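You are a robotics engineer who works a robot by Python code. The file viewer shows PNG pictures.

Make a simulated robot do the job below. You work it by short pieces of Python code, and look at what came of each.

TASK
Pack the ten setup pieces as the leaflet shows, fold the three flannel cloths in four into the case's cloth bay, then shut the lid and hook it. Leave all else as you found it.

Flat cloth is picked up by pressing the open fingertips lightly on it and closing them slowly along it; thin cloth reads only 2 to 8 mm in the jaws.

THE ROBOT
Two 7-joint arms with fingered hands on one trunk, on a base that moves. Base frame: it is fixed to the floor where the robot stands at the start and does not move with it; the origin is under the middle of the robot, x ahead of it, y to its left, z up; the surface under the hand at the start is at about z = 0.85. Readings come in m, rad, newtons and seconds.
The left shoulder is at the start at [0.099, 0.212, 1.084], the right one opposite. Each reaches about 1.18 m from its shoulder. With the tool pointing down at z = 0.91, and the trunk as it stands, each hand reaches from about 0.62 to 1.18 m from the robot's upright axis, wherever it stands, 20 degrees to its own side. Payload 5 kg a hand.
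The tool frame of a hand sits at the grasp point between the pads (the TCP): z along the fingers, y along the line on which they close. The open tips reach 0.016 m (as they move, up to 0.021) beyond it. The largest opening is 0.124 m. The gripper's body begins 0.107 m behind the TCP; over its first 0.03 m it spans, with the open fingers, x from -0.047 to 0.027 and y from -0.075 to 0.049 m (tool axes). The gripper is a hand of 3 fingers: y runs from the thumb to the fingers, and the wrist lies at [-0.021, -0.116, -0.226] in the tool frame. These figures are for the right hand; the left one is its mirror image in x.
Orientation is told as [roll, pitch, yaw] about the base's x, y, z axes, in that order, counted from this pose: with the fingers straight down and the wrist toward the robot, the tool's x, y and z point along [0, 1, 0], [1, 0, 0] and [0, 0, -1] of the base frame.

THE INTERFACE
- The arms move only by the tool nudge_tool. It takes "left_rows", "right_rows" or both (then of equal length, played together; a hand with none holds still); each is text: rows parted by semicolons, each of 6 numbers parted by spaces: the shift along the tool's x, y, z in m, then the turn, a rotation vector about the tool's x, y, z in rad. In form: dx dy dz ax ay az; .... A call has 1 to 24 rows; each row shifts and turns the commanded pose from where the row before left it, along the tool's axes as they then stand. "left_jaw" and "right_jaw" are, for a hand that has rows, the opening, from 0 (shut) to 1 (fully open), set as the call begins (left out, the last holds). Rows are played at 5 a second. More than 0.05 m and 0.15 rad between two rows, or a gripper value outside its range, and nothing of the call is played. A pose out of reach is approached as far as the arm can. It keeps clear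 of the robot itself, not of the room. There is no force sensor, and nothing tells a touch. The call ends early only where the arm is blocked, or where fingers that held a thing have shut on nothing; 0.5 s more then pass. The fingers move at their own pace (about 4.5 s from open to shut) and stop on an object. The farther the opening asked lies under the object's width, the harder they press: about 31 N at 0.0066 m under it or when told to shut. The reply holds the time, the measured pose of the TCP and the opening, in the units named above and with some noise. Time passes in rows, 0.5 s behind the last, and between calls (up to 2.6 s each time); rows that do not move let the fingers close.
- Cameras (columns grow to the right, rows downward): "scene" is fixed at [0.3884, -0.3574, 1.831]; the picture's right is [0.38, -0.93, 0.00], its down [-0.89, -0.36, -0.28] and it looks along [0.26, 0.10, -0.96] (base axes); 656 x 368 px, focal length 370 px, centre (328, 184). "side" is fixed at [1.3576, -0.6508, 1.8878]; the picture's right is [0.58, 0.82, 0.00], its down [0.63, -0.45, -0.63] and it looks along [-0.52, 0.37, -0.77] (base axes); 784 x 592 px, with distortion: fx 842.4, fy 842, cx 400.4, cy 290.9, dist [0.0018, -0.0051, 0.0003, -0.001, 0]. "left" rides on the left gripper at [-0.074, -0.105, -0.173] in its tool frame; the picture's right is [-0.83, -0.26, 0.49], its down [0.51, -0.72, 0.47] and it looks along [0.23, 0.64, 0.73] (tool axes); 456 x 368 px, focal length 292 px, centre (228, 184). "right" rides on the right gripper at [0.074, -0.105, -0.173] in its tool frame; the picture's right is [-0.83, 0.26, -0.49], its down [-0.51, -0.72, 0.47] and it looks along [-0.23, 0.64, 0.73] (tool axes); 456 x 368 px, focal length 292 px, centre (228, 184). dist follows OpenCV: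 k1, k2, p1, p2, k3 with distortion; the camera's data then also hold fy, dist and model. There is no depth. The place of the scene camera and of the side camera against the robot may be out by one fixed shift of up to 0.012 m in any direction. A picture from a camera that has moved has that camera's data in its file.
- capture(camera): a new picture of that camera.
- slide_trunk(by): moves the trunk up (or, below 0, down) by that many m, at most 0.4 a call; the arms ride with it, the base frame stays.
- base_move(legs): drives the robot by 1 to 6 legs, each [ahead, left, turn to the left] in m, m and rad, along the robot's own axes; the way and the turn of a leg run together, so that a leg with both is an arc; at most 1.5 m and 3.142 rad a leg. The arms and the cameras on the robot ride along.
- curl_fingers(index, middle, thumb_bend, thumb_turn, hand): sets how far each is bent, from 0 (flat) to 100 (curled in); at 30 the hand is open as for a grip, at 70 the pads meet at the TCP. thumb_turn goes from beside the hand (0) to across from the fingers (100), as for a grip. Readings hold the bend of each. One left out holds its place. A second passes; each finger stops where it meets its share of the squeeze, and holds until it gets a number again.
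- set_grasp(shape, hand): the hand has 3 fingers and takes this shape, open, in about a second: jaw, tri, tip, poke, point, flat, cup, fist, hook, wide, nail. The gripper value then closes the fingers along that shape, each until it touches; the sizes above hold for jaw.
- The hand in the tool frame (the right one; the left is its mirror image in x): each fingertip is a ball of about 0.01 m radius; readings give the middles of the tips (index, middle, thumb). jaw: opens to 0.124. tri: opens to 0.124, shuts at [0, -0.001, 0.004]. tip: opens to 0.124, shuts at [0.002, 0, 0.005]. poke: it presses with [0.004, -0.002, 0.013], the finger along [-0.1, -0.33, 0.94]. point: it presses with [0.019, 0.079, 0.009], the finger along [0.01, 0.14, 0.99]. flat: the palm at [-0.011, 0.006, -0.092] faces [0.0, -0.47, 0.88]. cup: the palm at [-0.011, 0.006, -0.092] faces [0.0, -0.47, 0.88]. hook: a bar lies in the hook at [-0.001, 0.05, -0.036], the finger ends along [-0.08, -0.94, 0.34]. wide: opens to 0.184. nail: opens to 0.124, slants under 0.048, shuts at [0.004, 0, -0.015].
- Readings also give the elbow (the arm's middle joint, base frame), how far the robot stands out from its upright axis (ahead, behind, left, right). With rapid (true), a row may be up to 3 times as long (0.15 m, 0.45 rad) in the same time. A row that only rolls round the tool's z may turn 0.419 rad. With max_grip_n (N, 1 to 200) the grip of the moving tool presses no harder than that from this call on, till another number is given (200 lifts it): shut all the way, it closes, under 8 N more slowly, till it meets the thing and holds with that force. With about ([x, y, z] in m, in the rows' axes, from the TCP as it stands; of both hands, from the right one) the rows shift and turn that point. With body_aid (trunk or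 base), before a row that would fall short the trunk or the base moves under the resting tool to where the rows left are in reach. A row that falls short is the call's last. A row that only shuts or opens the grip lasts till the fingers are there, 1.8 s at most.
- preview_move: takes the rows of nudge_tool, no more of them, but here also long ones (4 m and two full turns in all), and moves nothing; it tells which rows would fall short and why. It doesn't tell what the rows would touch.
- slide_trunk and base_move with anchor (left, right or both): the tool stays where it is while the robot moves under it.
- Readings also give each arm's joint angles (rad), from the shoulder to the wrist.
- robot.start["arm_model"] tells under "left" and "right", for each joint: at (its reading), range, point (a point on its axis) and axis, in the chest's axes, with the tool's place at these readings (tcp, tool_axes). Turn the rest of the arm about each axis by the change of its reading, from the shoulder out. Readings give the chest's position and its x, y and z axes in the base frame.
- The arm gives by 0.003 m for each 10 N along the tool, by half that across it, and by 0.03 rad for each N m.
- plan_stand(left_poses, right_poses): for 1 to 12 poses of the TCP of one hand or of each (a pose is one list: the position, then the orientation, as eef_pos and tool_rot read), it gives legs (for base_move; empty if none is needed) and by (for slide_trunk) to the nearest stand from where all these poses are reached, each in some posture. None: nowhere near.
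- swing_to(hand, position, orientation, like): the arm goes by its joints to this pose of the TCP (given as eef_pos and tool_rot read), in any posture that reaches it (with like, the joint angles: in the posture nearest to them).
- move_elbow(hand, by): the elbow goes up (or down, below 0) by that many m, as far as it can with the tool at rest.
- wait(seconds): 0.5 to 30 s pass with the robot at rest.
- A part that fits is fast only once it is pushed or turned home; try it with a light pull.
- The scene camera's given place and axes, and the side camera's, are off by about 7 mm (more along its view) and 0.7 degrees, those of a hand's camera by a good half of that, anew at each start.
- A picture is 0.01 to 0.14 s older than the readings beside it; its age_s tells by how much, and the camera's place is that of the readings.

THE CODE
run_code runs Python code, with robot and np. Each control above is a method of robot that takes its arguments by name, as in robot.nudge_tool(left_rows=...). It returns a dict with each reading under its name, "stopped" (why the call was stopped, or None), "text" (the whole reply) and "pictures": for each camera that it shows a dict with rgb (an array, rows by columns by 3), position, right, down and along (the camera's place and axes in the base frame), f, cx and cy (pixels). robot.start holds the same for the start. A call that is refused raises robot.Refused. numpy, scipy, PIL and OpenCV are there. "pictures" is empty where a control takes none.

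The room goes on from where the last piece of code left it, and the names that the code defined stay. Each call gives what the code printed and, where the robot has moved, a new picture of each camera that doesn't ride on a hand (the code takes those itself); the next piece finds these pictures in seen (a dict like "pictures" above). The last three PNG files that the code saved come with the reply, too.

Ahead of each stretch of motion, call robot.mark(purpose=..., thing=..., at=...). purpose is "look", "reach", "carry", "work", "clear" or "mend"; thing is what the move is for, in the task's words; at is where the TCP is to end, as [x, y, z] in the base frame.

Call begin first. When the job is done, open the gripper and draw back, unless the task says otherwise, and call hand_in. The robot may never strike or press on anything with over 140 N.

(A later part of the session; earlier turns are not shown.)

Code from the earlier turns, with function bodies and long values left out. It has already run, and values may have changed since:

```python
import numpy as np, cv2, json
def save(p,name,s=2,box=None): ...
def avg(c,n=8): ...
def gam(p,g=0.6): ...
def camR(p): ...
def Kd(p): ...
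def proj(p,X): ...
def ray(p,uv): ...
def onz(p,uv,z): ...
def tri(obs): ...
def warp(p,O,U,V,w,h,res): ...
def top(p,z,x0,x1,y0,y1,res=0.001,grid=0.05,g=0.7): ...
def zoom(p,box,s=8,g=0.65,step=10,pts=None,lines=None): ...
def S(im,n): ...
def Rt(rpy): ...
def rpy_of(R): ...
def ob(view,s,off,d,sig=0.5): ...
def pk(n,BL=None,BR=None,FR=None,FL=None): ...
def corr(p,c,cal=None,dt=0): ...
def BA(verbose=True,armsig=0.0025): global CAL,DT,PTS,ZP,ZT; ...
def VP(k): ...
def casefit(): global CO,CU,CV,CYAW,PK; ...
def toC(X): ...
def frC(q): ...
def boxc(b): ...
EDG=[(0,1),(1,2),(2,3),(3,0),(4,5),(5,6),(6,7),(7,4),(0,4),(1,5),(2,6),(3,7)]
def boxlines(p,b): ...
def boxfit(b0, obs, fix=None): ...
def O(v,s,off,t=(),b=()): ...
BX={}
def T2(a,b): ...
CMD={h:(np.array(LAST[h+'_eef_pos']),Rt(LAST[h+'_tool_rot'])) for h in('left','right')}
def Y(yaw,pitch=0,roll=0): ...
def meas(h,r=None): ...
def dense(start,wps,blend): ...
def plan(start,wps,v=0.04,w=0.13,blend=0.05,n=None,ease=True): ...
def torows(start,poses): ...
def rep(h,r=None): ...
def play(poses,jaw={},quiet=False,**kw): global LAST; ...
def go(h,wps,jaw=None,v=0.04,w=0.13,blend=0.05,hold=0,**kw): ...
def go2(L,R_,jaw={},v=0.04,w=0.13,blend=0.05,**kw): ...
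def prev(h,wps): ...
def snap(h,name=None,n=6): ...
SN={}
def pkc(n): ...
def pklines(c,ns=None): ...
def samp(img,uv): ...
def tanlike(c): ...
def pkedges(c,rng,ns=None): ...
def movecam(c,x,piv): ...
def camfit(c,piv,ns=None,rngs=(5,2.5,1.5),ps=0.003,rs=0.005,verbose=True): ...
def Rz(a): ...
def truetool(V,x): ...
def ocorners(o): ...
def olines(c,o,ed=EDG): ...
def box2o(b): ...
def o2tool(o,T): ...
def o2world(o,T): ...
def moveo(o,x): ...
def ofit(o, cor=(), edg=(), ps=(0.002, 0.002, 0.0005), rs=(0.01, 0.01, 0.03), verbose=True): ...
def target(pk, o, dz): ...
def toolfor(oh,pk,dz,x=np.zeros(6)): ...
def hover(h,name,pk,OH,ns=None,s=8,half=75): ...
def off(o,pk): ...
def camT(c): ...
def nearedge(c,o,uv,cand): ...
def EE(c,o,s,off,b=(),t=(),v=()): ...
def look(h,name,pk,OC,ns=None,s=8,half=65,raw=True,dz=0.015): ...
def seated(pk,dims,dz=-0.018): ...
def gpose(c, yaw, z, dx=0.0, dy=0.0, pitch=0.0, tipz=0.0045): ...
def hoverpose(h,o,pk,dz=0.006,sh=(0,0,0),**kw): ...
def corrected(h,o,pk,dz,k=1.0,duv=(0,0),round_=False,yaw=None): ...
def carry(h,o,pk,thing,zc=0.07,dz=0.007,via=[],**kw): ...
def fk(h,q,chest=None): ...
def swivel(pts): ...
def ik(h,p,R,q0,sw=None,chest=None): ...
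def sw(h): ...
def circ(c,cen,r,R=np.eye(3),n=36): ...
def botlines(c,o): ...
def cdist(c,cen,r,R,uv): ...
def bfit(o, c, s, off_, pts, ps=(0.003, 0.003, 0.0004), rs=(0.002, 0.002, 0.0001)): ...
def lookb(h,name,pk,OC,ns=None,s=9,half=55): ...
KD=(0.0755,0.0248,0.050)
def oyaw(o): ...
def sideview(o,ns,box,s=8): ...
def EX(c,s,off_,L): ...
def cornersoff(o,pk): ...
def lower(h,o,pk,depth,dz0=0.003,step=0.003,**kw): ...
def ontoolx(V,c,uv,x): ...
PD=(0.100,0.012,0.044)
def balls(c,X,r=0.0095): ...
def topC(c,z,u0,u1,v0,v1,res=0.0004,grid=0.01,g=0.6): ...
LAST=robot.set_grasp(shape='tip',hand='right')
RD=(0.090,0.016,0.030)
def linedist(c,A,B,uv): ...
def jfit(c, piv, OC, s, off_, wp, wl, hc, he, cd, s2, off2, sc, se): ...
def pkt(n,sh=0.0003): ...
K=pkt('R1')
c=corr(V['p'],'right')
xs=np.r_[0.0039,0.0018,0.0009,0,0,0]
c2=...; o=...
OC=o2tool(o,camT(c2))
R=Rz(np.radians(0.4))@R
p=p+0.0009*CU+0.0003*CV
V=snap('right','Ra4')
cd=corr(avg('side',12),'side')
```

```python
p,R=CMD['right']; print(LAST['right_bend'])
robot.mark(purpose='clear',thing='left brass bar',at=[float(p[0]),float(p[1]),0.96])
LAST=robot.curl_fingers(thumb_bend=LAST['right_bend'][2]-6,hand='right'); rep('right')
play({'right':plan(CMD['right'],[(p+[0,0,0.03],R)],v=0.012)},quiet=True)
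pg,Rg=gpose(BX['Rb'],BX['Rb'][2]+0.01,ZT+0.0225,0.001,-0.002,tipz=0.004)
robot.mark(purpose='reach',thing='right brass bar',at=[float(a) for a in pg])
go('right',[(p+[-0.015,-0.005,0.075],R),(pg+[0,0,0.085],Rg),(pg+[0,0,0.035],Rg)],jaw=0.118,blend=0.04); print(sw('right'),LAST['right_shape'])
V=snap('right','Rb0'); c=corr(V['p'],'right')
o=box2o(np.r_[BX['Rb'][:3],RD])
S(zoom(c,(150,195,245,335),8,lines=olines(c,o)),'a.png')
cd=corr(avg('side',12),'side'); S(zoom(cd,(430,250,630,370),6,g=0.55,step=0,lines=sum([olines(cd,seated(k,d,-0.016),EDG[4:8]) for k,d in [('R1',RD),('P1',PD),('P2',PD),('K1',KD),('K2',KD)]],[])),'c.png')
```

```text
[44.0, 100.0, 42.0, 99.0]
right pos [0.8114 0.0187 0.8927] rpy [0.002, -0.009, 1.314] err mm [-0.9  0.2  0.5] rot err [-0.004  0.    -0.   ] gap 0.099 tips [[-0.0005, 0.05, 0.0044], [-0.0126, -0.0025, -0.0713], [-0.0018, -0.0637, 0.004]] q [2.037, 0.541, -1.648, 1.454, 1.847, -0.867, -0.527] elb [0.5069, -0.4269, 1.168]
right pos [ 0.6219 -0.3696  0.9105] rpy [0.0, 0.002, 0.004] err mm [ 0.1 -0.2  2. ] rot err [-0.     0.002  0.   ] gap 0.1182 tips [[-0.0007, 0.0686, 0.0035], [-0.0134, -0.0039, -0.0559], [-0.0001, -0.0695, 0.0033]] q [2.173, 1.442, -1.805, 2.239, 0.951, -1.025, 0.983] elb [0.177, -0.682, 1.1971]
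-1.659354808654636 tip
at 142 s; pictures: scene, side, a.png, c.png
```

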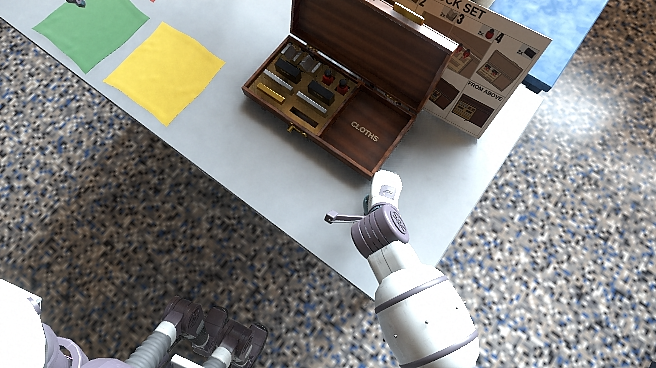

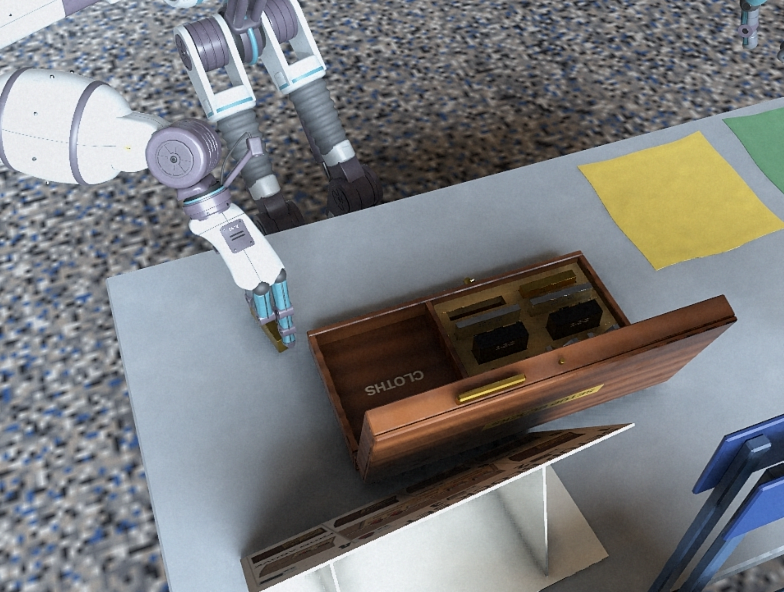

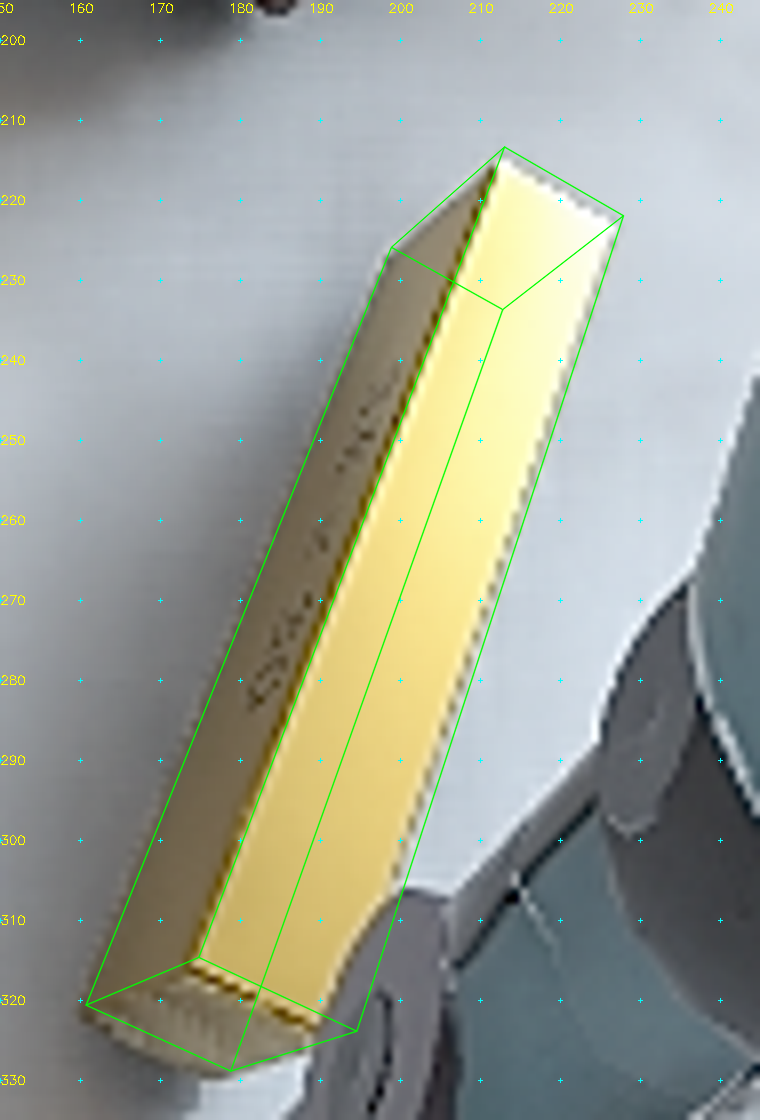

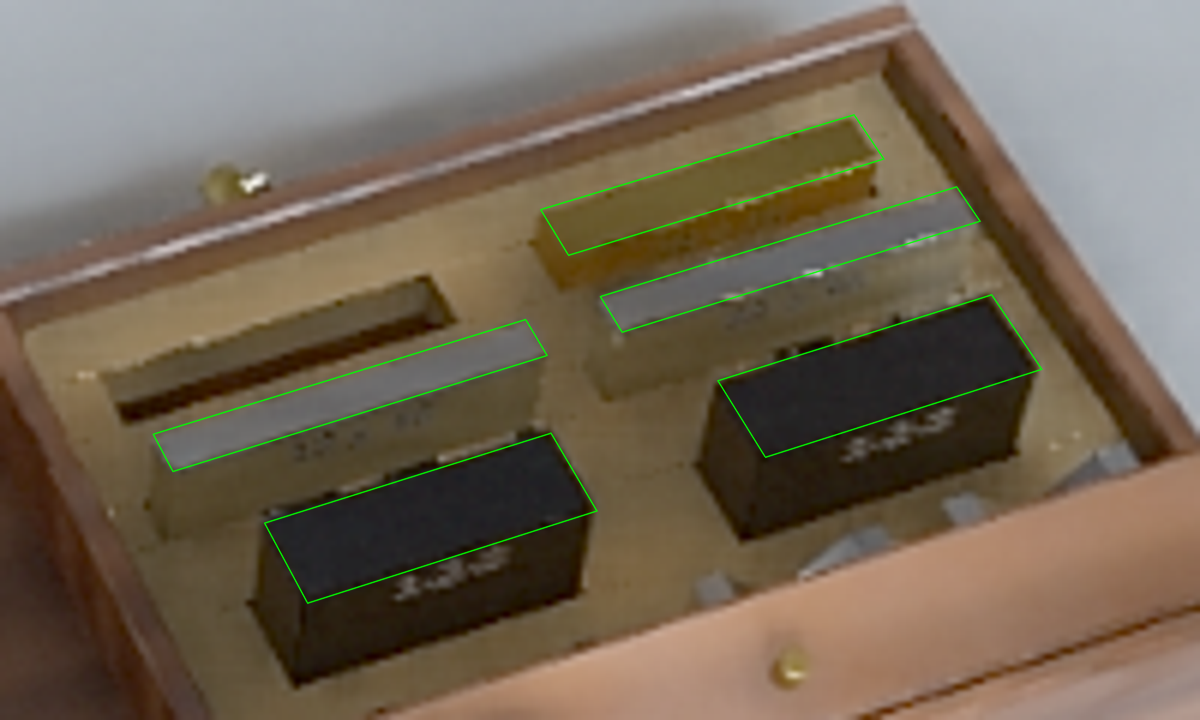

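```python
cor=O(c,8,(150,195),[(497,158),(616,226),(187,968)],[(385,254),(80,1016),(222,1080)]); edg=EE(c,o,8,(150,195),t=[(394,880)])
o=ofit(o,cor,edg,ps=(.004,.004,.0015),rs=(.004,.004,.03))
pg,Rg=gpose(o[0],oyaw(o),o[0][2]+0.0225,0.0,-0.002,tipz=0.004)
go('right',[(pg+[0,0,0.022],Rg),(pg,Rg)],v=0.018,blend=0.005,quiet=True)
play({'right':[CMD['right']]*2},{'right':0.0},max_grip_n=22)
V=snap('right','Rb1'); c=corr(V['p'],'right')
S(zoom(c,(160,165,280,335),6,lines=olines(c,o)),'a.png')
```

```text
ofit d mm [-0.83  0.06 -1.22] rot [-0.0011 -0.0008 -0.0017] res px [-0.  -0.2 -0.  -0.1  0.1  0.  -0.   0.2 -0.4 -0.2 -0.1  0.1  0.6]
right pos [ 0.6203 -0.3688  0.8736] rpy [-0.001, 0.002, -0.005] err mm [-0.7 -0.5  1.3] rot err [-0.001  0.002  0.003] gap 0.0852 tips [[0.0019, 0.0482, 0.0053], [-0.0132, -0.0036, -0.0658], [0.0007, -0.0561, 0.0046]] q [2.182, 1.424, -1.906, 2.231, 0.86, -0.976, 1.052] elb [0.184, -0.68, 1.195]
at 146 s; pictures: scene, side, a.png
```

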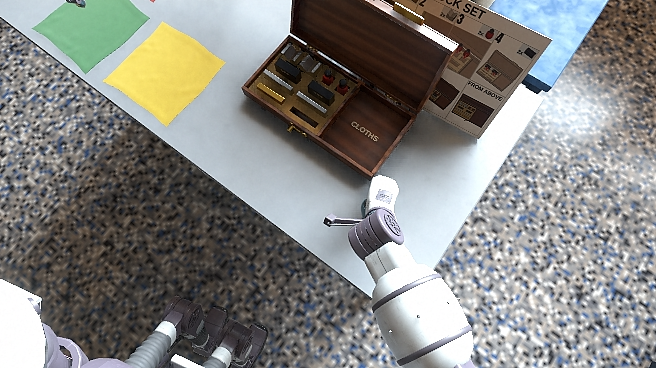

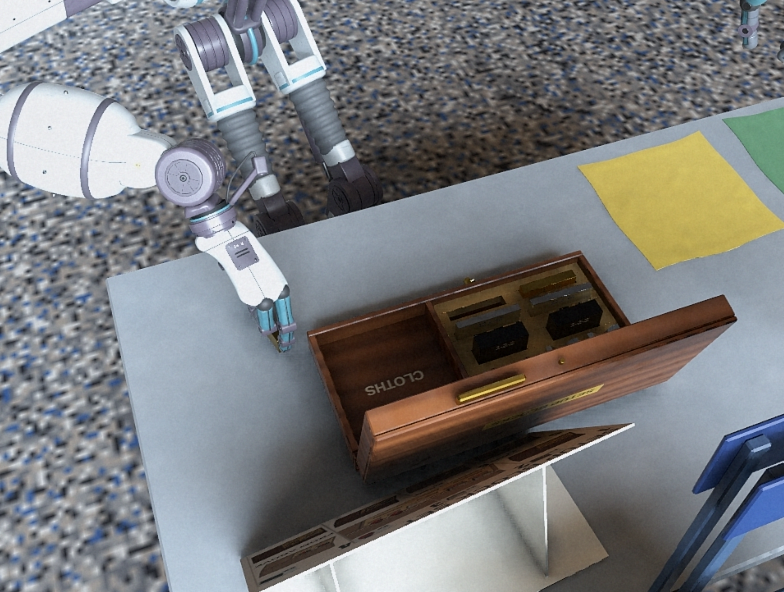

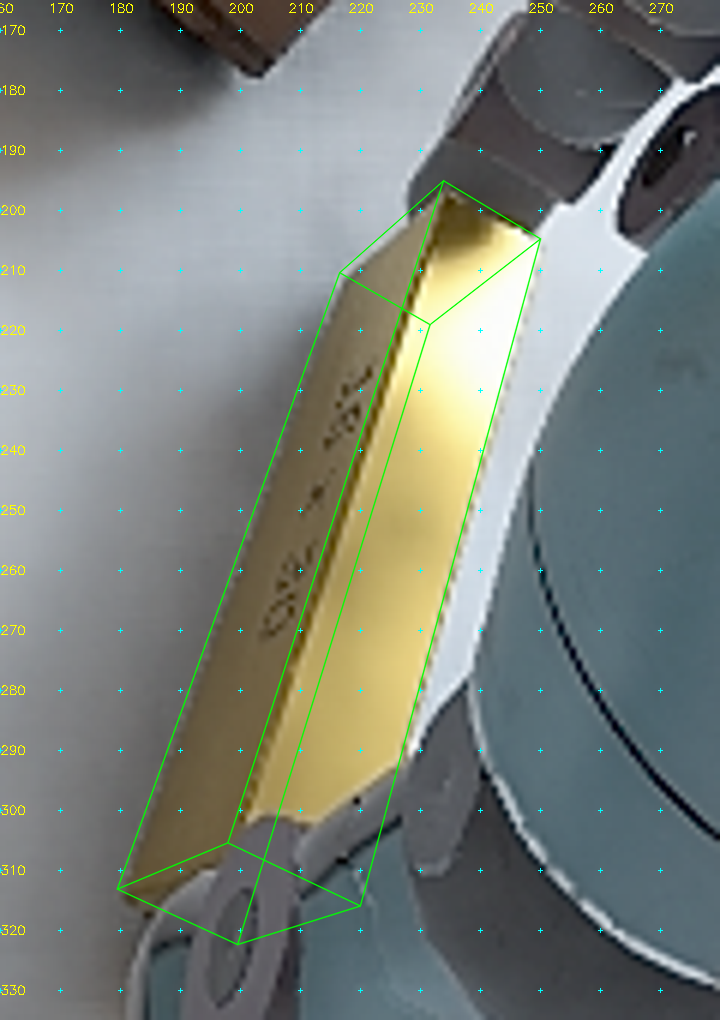

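```python
o=ofit(o,O(c,6,(160,165),[(445,190),(541,244)],[(341,281),(124,901)]),EE(c,o,6,(160,165),t=[(408,750),(243,815)]),ps=(.003,.003,.0005),rs=(.01,.01,.03))
OC=o2tool(o,camT(c))
if carry('right',o,'R2','right brass bar',zc=0.06,dz=0.005,yaw=1.32,duv=(-0.0015,-0.001)):
    V=snap('right','Rb2'); c=corr(V['p'],'right'); c2=movecam(c,np.r_[0.003,0.001,0.002,0,0,0],V['tcp']); o=o2world(OC,camT(c2)); off(o,'R2')
    S(zoom(c2,(160,180,260,335),8,g=0.6),'b.png')
    cd=corr(avg('side',12),'side'); cd=movecam(cd,np.r_[0.00008,-0.0002,0.00014,0,0,0],np.zeros(3))
    S(zoom(cd,(438,275,523,330),12,g=0.55),'c.png')
```

```text
ofit d mm [-0.89 -0.97 -0.15] rot [-0.0081  0.0017  0.0033] res px [-0.2 -0.3  0.1  0.2  0.  -0.1 -0.3 -0.   0.1 -0.2]
to [ 0.7801 -0.0958  0.9063] [ 9.000e-03 -1.000e-03  1.318e+00]
right pos [ 0.7789 -0.0963  0.9068] rpy [0.009, 0.002, 1.318] err mm [-1.2 -0.5  0.5] rot err [-0.003  0.    -0.   ] gap 0.0864 tips [[0.0004, 0.0487, 0.0056], [-0.0129, -0.0029, -0.0711], [0.0007, -0.0571, 0.0035]] q [2.091, 0.756, -1.695, 1.592, 1.937, -0.894, -0.634] elb [0.4519, -0.514, 1.19]
offset from pocket (u,v,z) mm [-1.5  -0.05  6.24] yaw deg -0.15 tilt (u,v) deg [ 0.13 -0.01]
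at 149 s; pictures: scene, side, b.png, c.png
```

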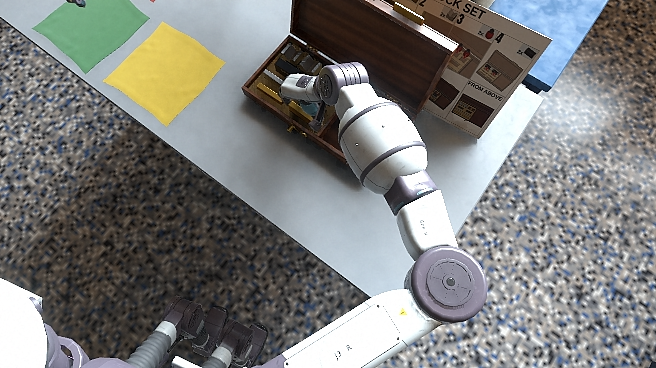

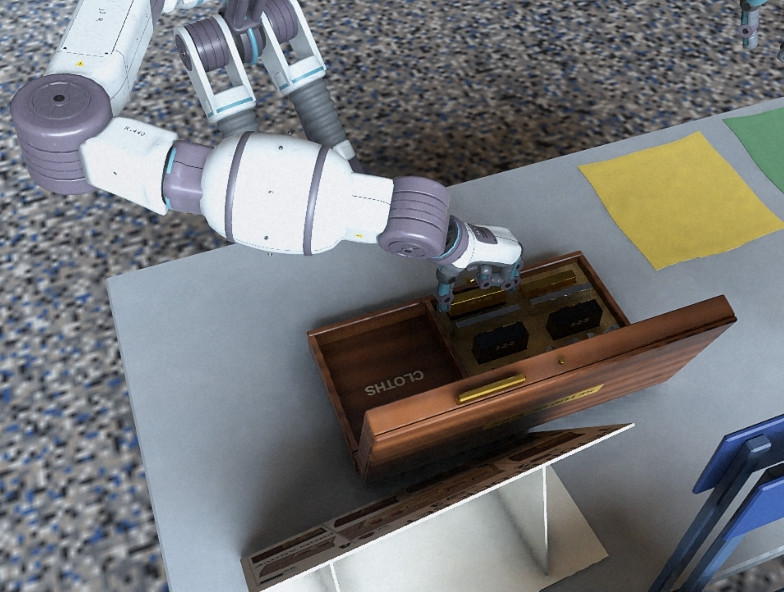

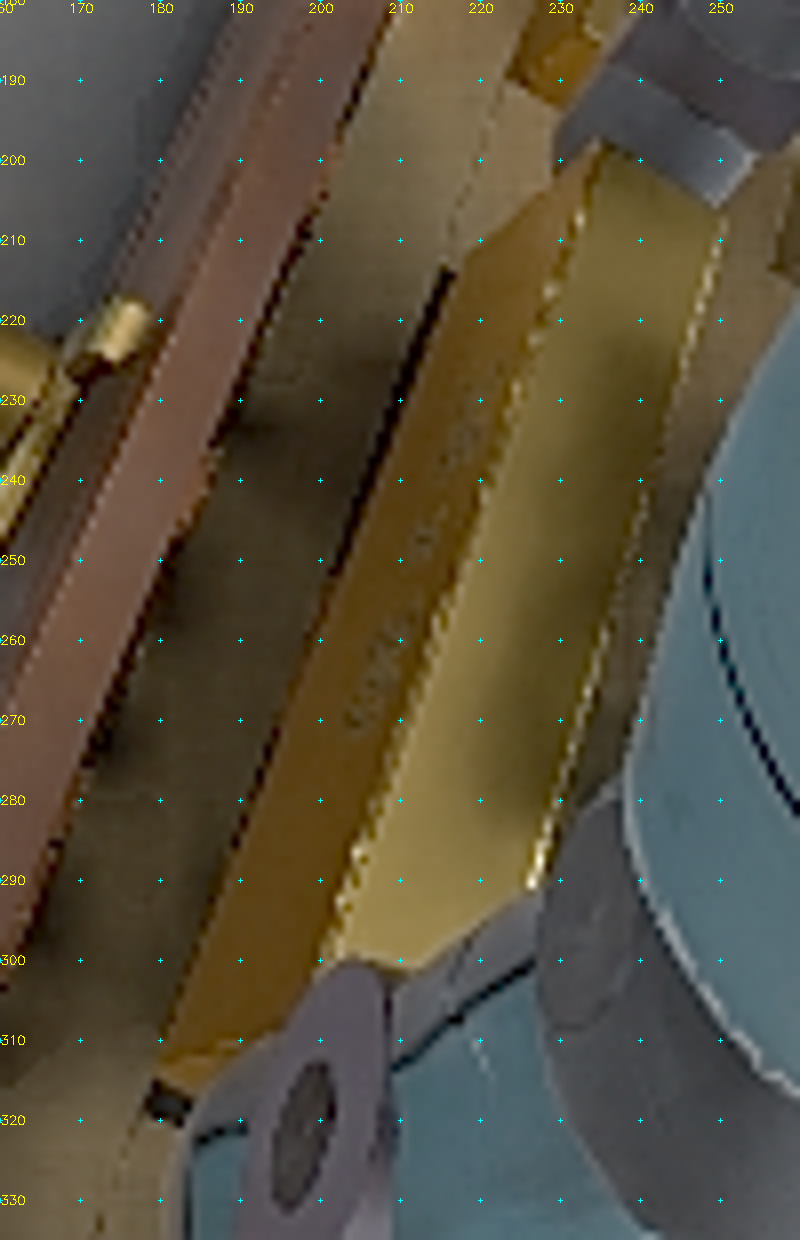

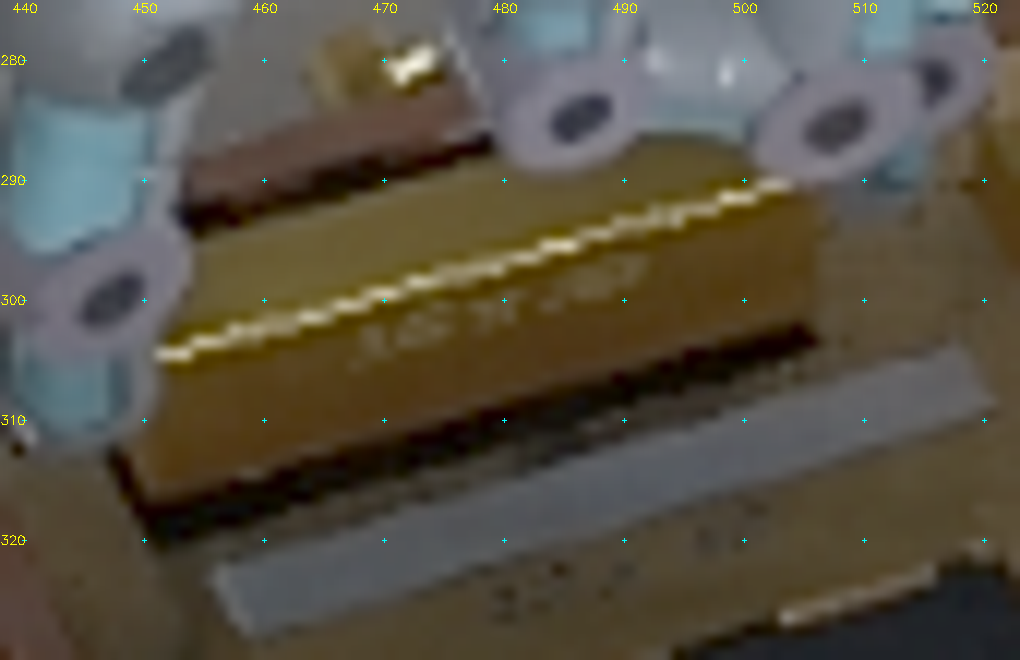

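```python
K=pkt('R2')
print((proj(cd,ocorners(o))-(438,275))*12//1)
c2,o=jfit(c2,V['tcp'],OC,8,(160,180),[(K[3],(443,262)),(K[2],(140,1110))],[(K[2],K[3],(350,505)),(K[2],K[3],(393,385)),(K[1],K[2],(180,1129))],
 [(4,(603,140)),(5,(726,212)),(3,(157,1076))],[((0,3),(244,845)),((0,3),(362,510)),((0,3),(447,295)),((5,6),(541,885)),((4,7),(332,935))],
 cd,12,(438,275),[(2,(158,506)),(1,(812,320))],[((5,6),(165,355)),((5,6),(780,187)),((4,7),(205,237)),((4,7),(490,152)),((1,2),(480,412)),((2,3),(135,468))])
off(o,'R2'); cornersoff(o,'R2'); OC=o2tool(o,camT(c2))
```

```text
[[757. 214.]
 [810. 306.]
 [155. 505.]
 [105. 410.]
 [780.  63.]
 [835. 156.]
 [167. 357.]
 [117. 261.]]
jfit cam [ 0.5  0.3 -1.1] obj [-0.1 -0.2  0.3] [-0.006  0.008 -0.017] res [-0.8  0.7 -0.1 -0.1 -0.3 -0.3 -0.2 -0.5 -0.7  0.3  0.1 -0.   0.1 -0.2
  0.5 -0.1  0.1 -0.1 -0.4 -0.1  0.1 -0.1  0.2 -0.  -0.   0.5  0.1 -0. ]
offset from pocket (u,v,z) mm [-1.18  0.09  5.4 ] yaw deg -1.17 tilt (u,v) deg [0.42 0.54]
[[-8.3, 45.2, 5.0], [7.7, 44.9, 4.9], [5.9, -45.1, 5.8], [-10.1, -44.7, 5.9]] half 9.15 46.400000000000006
at 149 s; pictures: none, as the robot has not moved
```

```python
p,R=corrected('right',o,'R2',0.002,k=1.0,yaw=1.32)
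play({'right':[(p+[0,0,0.0015],R),(p,R)]})
V=snap('right','Rb3'); c=corr(V['p'],'right'); c2=movecam(c,np.r_[0.0035,0.0013,0.0009,0,0,0],V['tcp']); o=o2world(OC,camT(c2)); off(o,'R2')
S(zoom(c2,(160,180,260,335),8,g=0.6),'b.png')
cd=corr(avg('side',12),'side'); cd=movecam(cd,np.r_[0.00008,-0.0002,0.00014,0,0,0],np.zeros(3))
S(zoom(cd,(438,275,523,330),12,g=0.55),'c.png')
```

```text
right pos [ 0.7808 -0.097   0.9032] rpy [0.002, -0.003, 1.341] err mm [-0.1 -0.6  0.3] rot err [-0.007  0.002  0.002] gap 0.0861 tips [[0.0, 0.0483, 0.0055], [-0.0129, -0.0029, -0.0711], [0.0003, -0.0558, 0.0039]] q [2.08, 0.756, -1.686, 1.583, 1.946, -0.897, -0.672] elb [0.452, -0.5141, 1.1849]
offset from pocket (u,v,z) mm [1.13 0.06 1.85] yaw deg 0.18 tilt (u,v) deg [0.05 0.15]
at 150 s; pictures: scene, side, b.png, c.png
```

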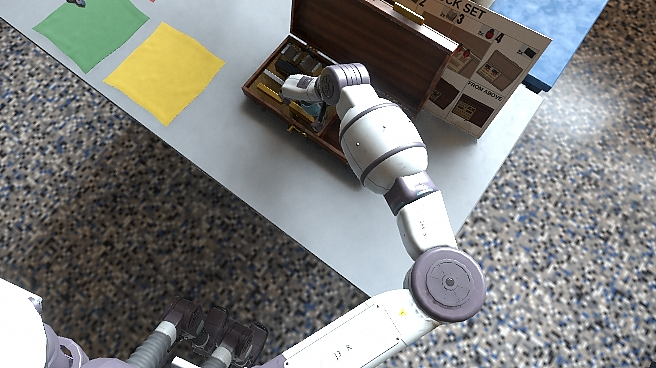

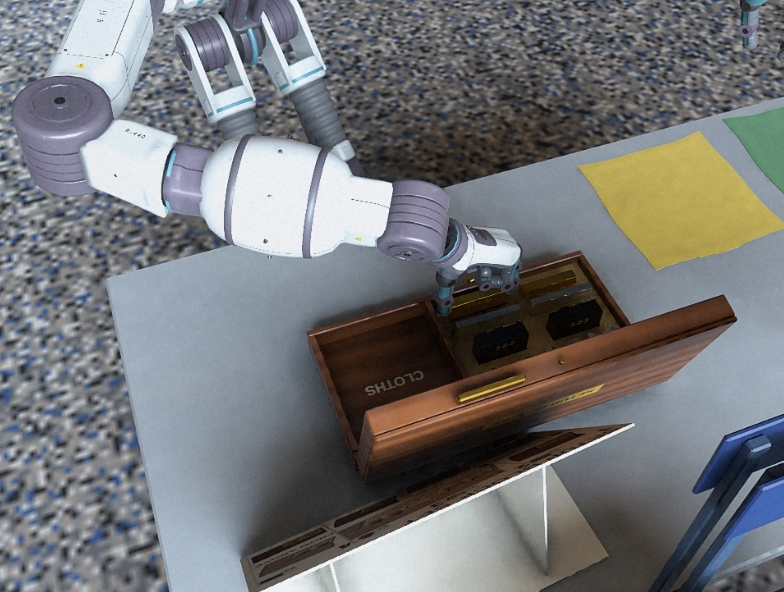

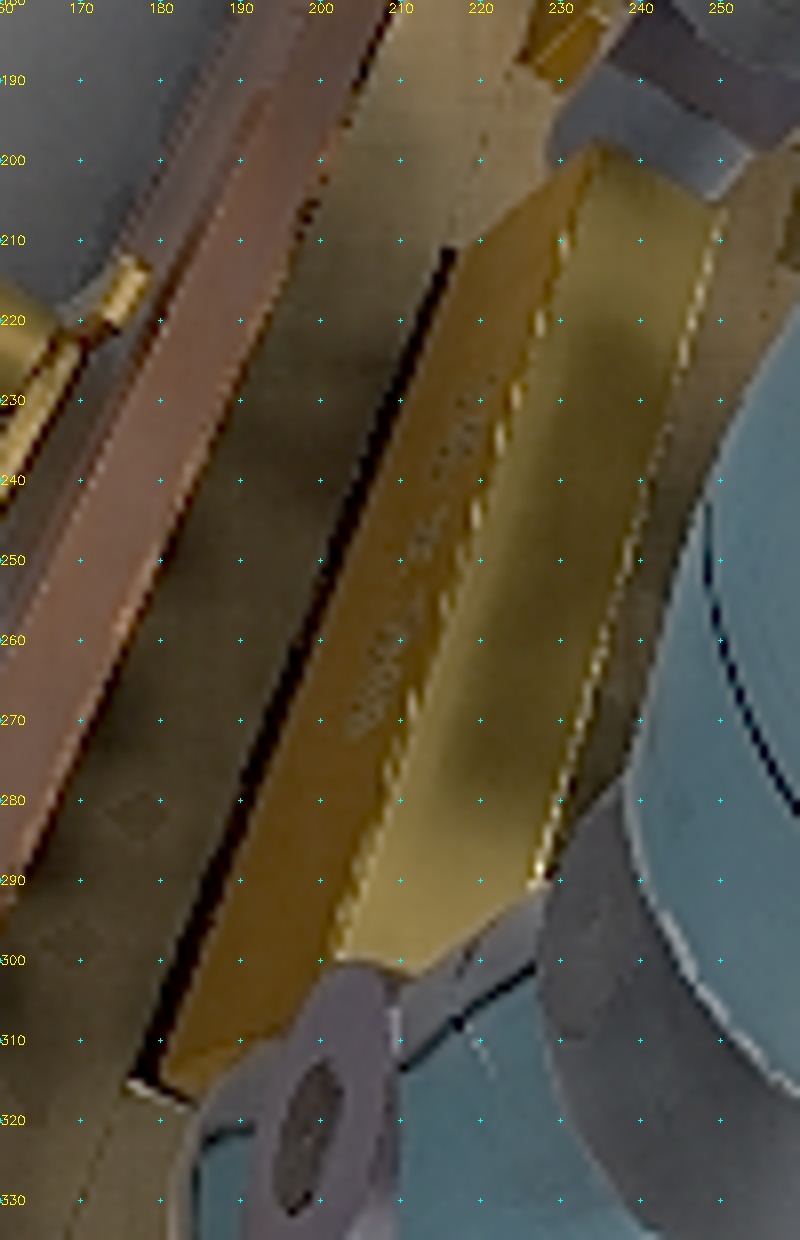

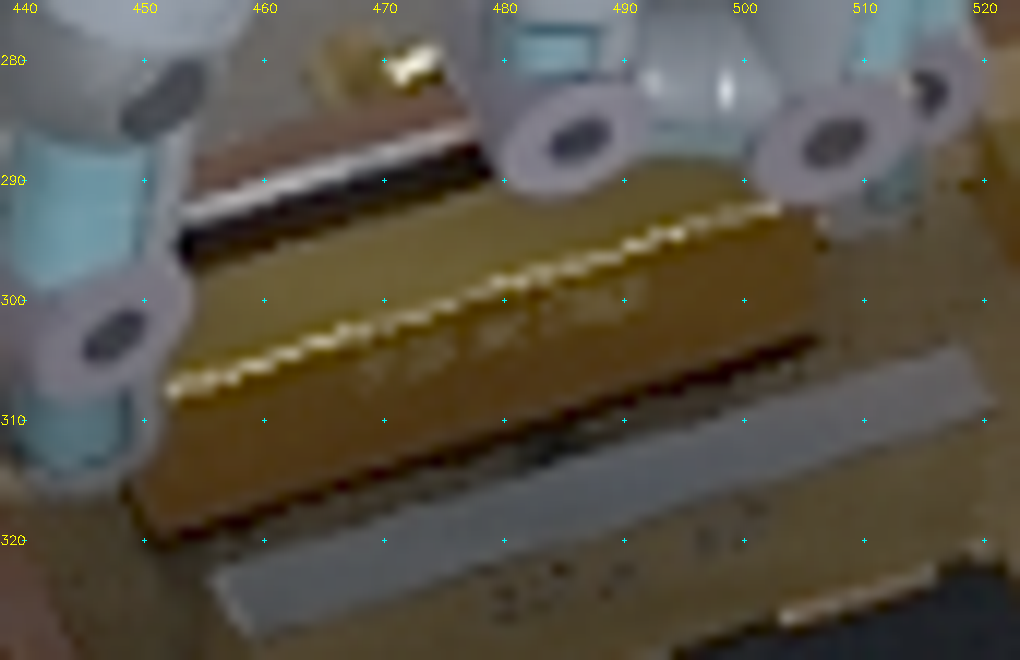

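```python
p,R=CMD['right']; p=p-0.0004*CU+0.0011*CV
play({'right':[(p-[0,0,z],R) for z in(0.0,0.0003,0.002,0.004,0.006,0.008)]})
V=snap('right','Rb4'); S(zoom(V['p'],(160,180,260,335),5,g=0.6,step=0),'b.png')
```

```text
right pos [ 0.7802 -0.0959  0.8949] rpy [0.003, -0.003, 1.341] err mm [-0.6 -0.7  0. ] rot err [-0.007  0.003  0.002] gap 0.0861 tips [[0.0, 0.0483, 0.0055], [-0.0129, -0.0029, -0.0711], [0.0003, -0.0558, 0.0039]] q [2.066, 0.754, -1.684, 1.581, 1.937, -0.89, -0.672] elb [0.453, -0.5129, 1.1812]
at 151 s; pictures: scene, side, b.png
```

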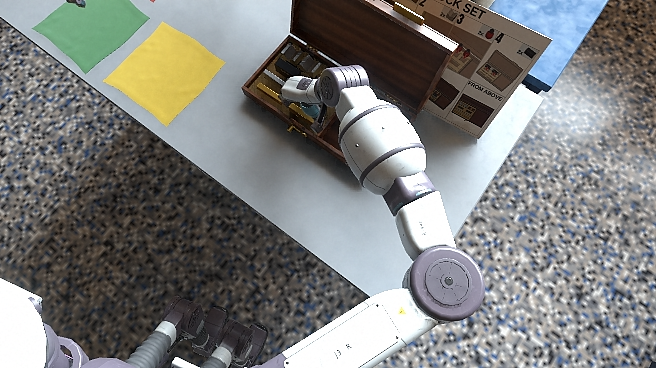

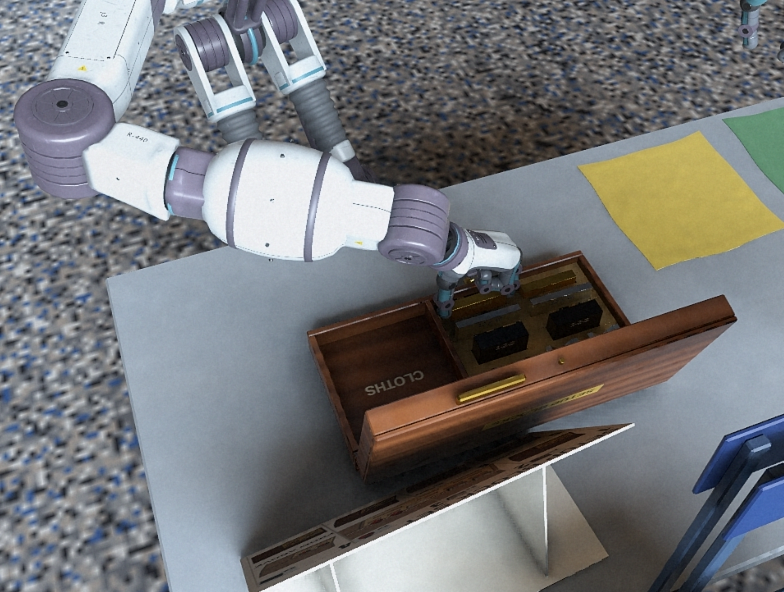

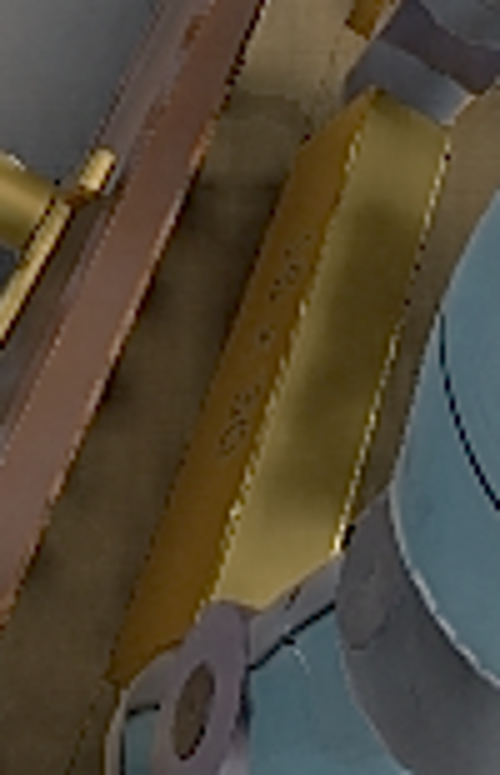

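```python
p,R=CMD['right']; print(LAST['right_bend'])
robot.mark(purpose='clear',thing='right brass bar',at=[float(p[0]),float(p[1]),0.96])
LAST=robot.curl_fingers(index=LAST['right_bend'][0]-5,hand='right'); rep('right')
cd=corr(avg('side',12),'side'); S(zoom(cd,(430,250,630,370),5,g=0.55,step=0,lines=sum([olines(cd,seated(k,d,-0.016),EDG[4:8]) for k,d in [('R1',RD),('R2',RD)]],[])),'c.png')
cl=corr(snap('left','cloths1')['p'],'left'); cs=corr(avg('scene'),'scene')
def ttop(c,u0,u1,v0,v1,res=0.001,z=None,grid=0.05,g=0.9): return topC(c,ZT+0.002 if z is None else z,u0,u1,v0,v1,res,grid,g)
S(ttop(cl,-0.45,0.4,0.15,1.15),'a.png'); S(ttop(cs,-0.45,0.2,0.15,1.15),'b.png')
```

```text
[44.0, 100.0, 41.0, 99.0]
right pos [ 0.7798 -0.0957  0.8957] rpy [0.002, -0.002, 1.341] err mm [-1.  -0.5  0.8] rot err [-0.008  0.002  0.002] gap 0.0975 tips [[-0.0014, 0.0565, 0.0047], [-0.0129, -0.0029, -0.0711], [-0.0011, -0.0566, 0.0039]] q [2.068, 0.752, -1.686, 1.581, 1.936, -0.89, -0.67] elb [0.453, -0.5129, 1.1812]
at 152 s; pictures: scene, side, c.png, a.png, b.png
```

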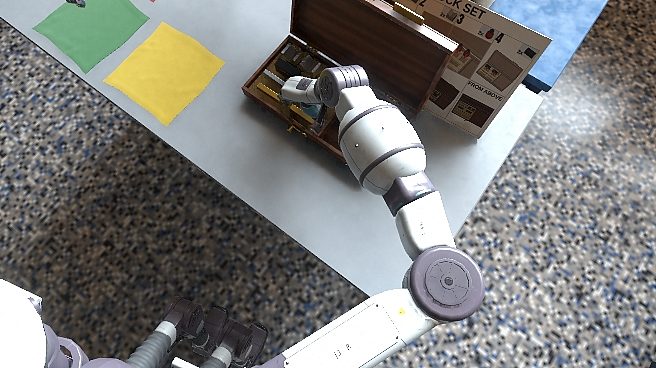

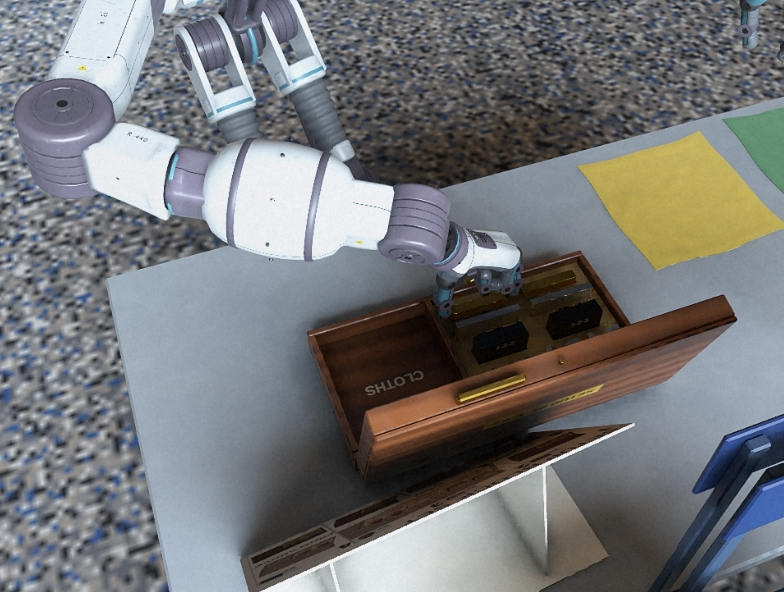

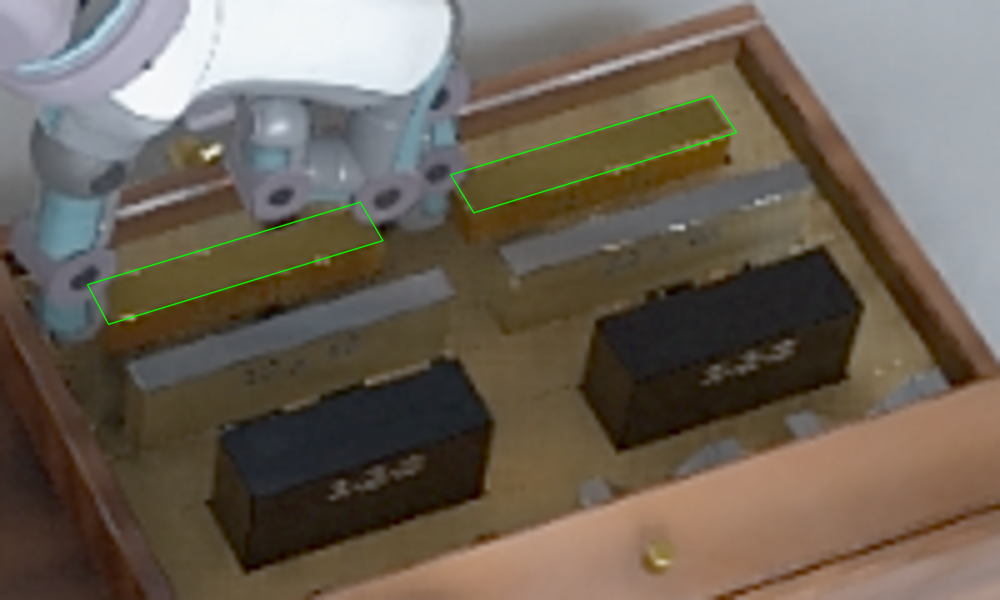

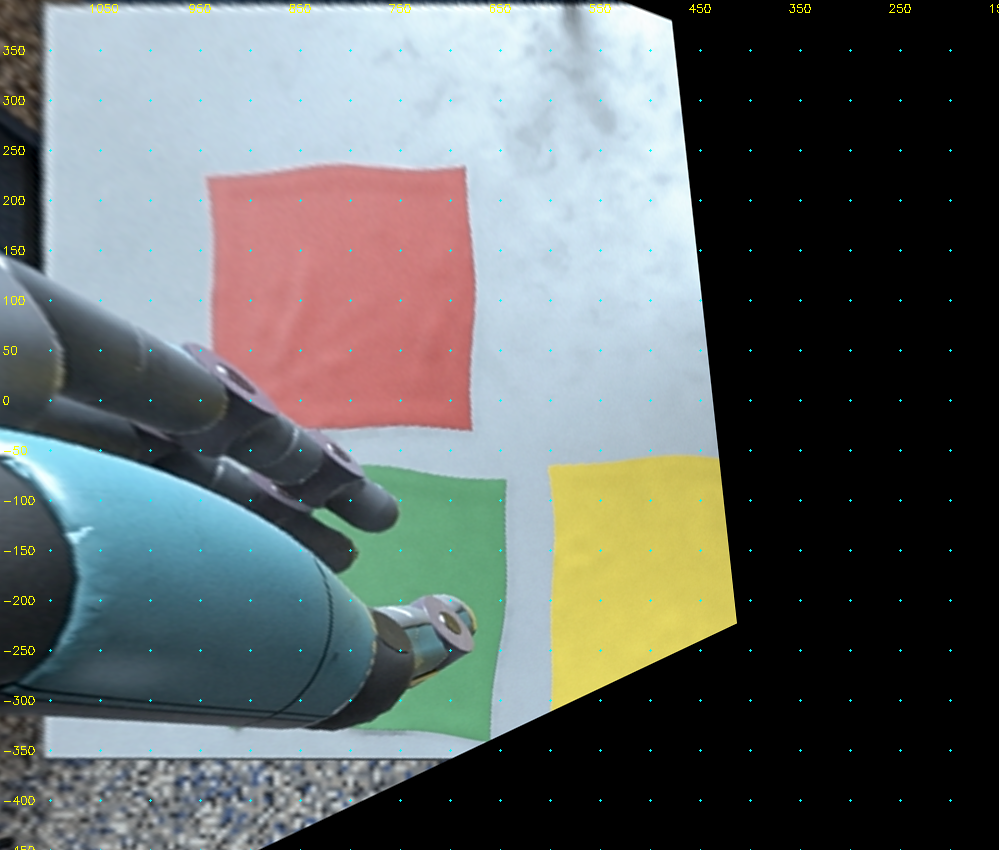

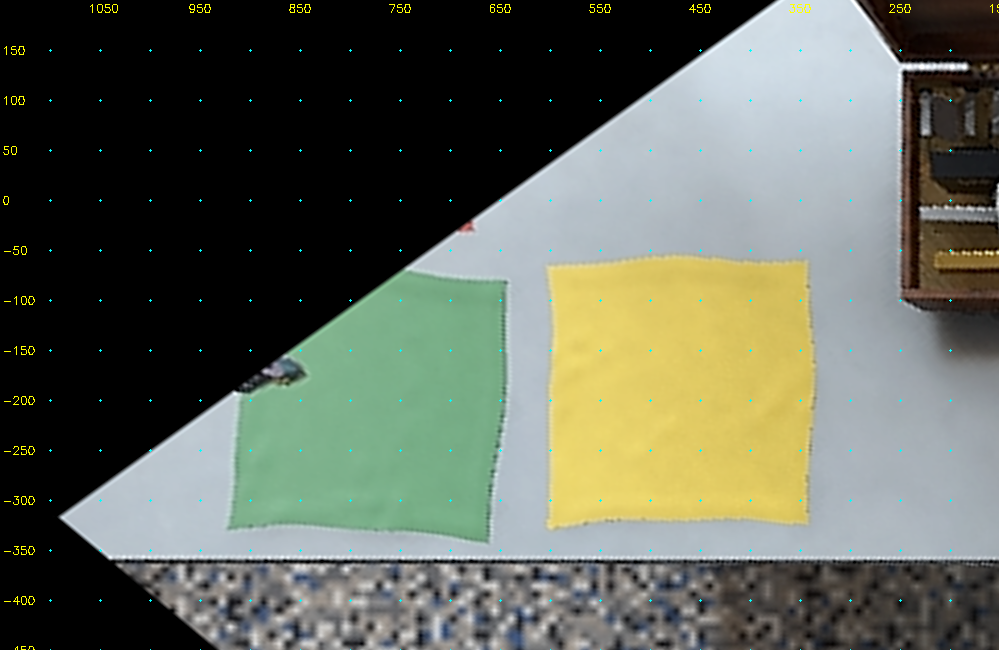

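```python
p,R=CMD['right']
robot.mark(purpose='clear',thing='right brass bar',at=[0.74,-0.10,1.03])
play({'right':plan(CMD['right'],[(p+[0,0,0.03]+0.001*CV,R)],v=0.012)},quiet=True)
go('right',[(p+[-0.005,0,0.08],R),((0.75,-0.10,1.03),Y(0.35))],jaw=0.124,blend=0.04,max_grip_n=200)
LAST=robot.set_grasp(shape='jaw',hand='right'); rep('right')
def YC(yaw=0,pitch=0,roll=0): return Y(CYAW+yaw,pitch,roll)
def chest_at(u,v,dyaw=0):
    x,y,hd=LAST['robot x, y, heading']; cp=np.array(LAST['chest position']); cR=np.array(LAST['chest axes']).T
    D=Rz(CYAW+dyaw-hd); return frC([u,v,0])+D@(cp-[x,y,0]),D@cR
def chk(h,uvz,R,ch,swv=1.4):
    qq,e=ik(h,frC(uvz),R,np.array([1.7,0.8,-1.1,1.7,1.0,-1.3,0.7]),swv*(1 if h=='left' else -1),ch); pts=fk(h,qq,ch)[2]
    print(h,uvz,qq.round(2),'err %.3f'%e,'elbow',toC(pts[3]).round(2))
ch=chest_at(-0.97,0.43)
for h,q,R in [('right',(-0.09,0.37,0.86),YC(0.2)),('left',(-0.09,0.575,0.86),YC(-0.2)),('right',(-0.31,0.37,0.87),YC(0.2,-0.5)),('left',(-0.31,0.575,0.87),YC(-0.2,-0.5)),('right',(-0.26,0.58,0.86),YC(1.57)),('right',(-0.26,0.36,0.87),YC(1.57,-0.5)),('right',(0.04,-0.13,0.88),YC(0)),('right',(-0.07,-0.13,1.0),YC(0))]: chk(h,q,R,ch)
cl=corr(SN['cloths1']['p'],'left')
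for uv in [(52,308),(72,262),(186,80),(100,50),(60,110)]: print(uv,toC(onz(cl,uv,0.0)).round(2),toC(onz(cl,uv,0.9)).round(2))
V=snap('right'); S(zoom(V['p'],(0,0,456,368),2.5,step=0),'a.png')
```

```text
right pos [ 0.7493 -0.0999  1.0311] rpy [-0.007, -0.002, 0.354] err mm [-0.7  0.1  1.1] rot err [-0.006 -0.004  0.004] gap 0.1194 tips [[0.0003, 0.0709, 0.0032], [-0.0126, -0.0044, -0.0567], [-0.0001, -0.0735, 0.0021]] q [2.429, 0.812, -1.857, 1.96, 1.253, -1.009, 0.927] elb [0.418, -0.535, 1.3039]
right pos [ 0.7493 -0.0997  1.0314] rpy [-0.005, -0.004, 0.354] err mm [-0.7  0.3  1.4] rot err [-0.003 -0.005  0.004] gap 0.1173 tips [[0.0073, 0.0714, 0.0035], [-0.0149, 0.0635, 0.0045], [-0.0001, -0.0735, 0.0021]] q [2.429, 0.812, -1.857, 1.96, 1.253, -1.009, 0.929] elb [0.418, -0.535, 1.3039]
right (-0.09, 0.37, 0.86) [ 1.82  0.57 -1.4   1.53  0.87 -1.12  0.85] err 0.000 elbow [-0.49 -0.01  1.09]
left (-0.09, 0.575, 0.86) [ 1.79  0.7  -1.35  1.56  0.92 -1.08  0.74] err 0.000 elbow [-0.52  0.92  1.09]
right (-0.31, 0.37, 0.87) [ 1.55  0.87 -1.46  2.32 -0.02 -1.26  1.42] err 0.000 elbow [-0.61 -0.13  1.03]
left (-0.31, 0.575, 0.87) [ 1.34  1.06 -1.22  2.34  0.01 -1.07  1.31] err 0.000 elbow [-0.69  1.04  1.03]
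right (-0.26, 0.58, 0.86) [ 1.85  0.38 -1.46  1.54  1.63 -1.   -0.5 ] err 0.000 elbow [-0.45  0.07  1.09]
right (-0.26, 0.36, 0.87) [ 1.61  0.85 -1.27  1.63  2.31 -0.88 -1.27] err 0.000 elbow [-0.59 -0.12  1.05]
right (0.04, -0.13, 0.88) [ 1.91  0.69 -1.31  0.58  1.48 -0.88 -0.16] err 0.000 elbow [-0.51 -0.06  1.13]
right (-0.07, -0.13, 1.0) [ 1.97  1.04 -1.3   1.2   1.35 -1.06  0.16] err 0.000 elbow [-0.62 -0.18  1.17]
(52, 308) [-0.83  2.53  0.  ] [-0.42  1.07  0.9 ]
(72, 262) [-0.51  2.6   0.  ] [-0.32  1.09  0.9 ]
(186, 80) [1.24 2.44 0.  ] [0.21 1.04 0.9 ]
(100, 50) [2.1  4.78 0.  ] [0.47 1.75 0.9 ]
(60, 110) [0.99 4.72 0.  ] [0.13 1.73 0.9 ]
at 157 s; pictures: scene, side, a.png
```

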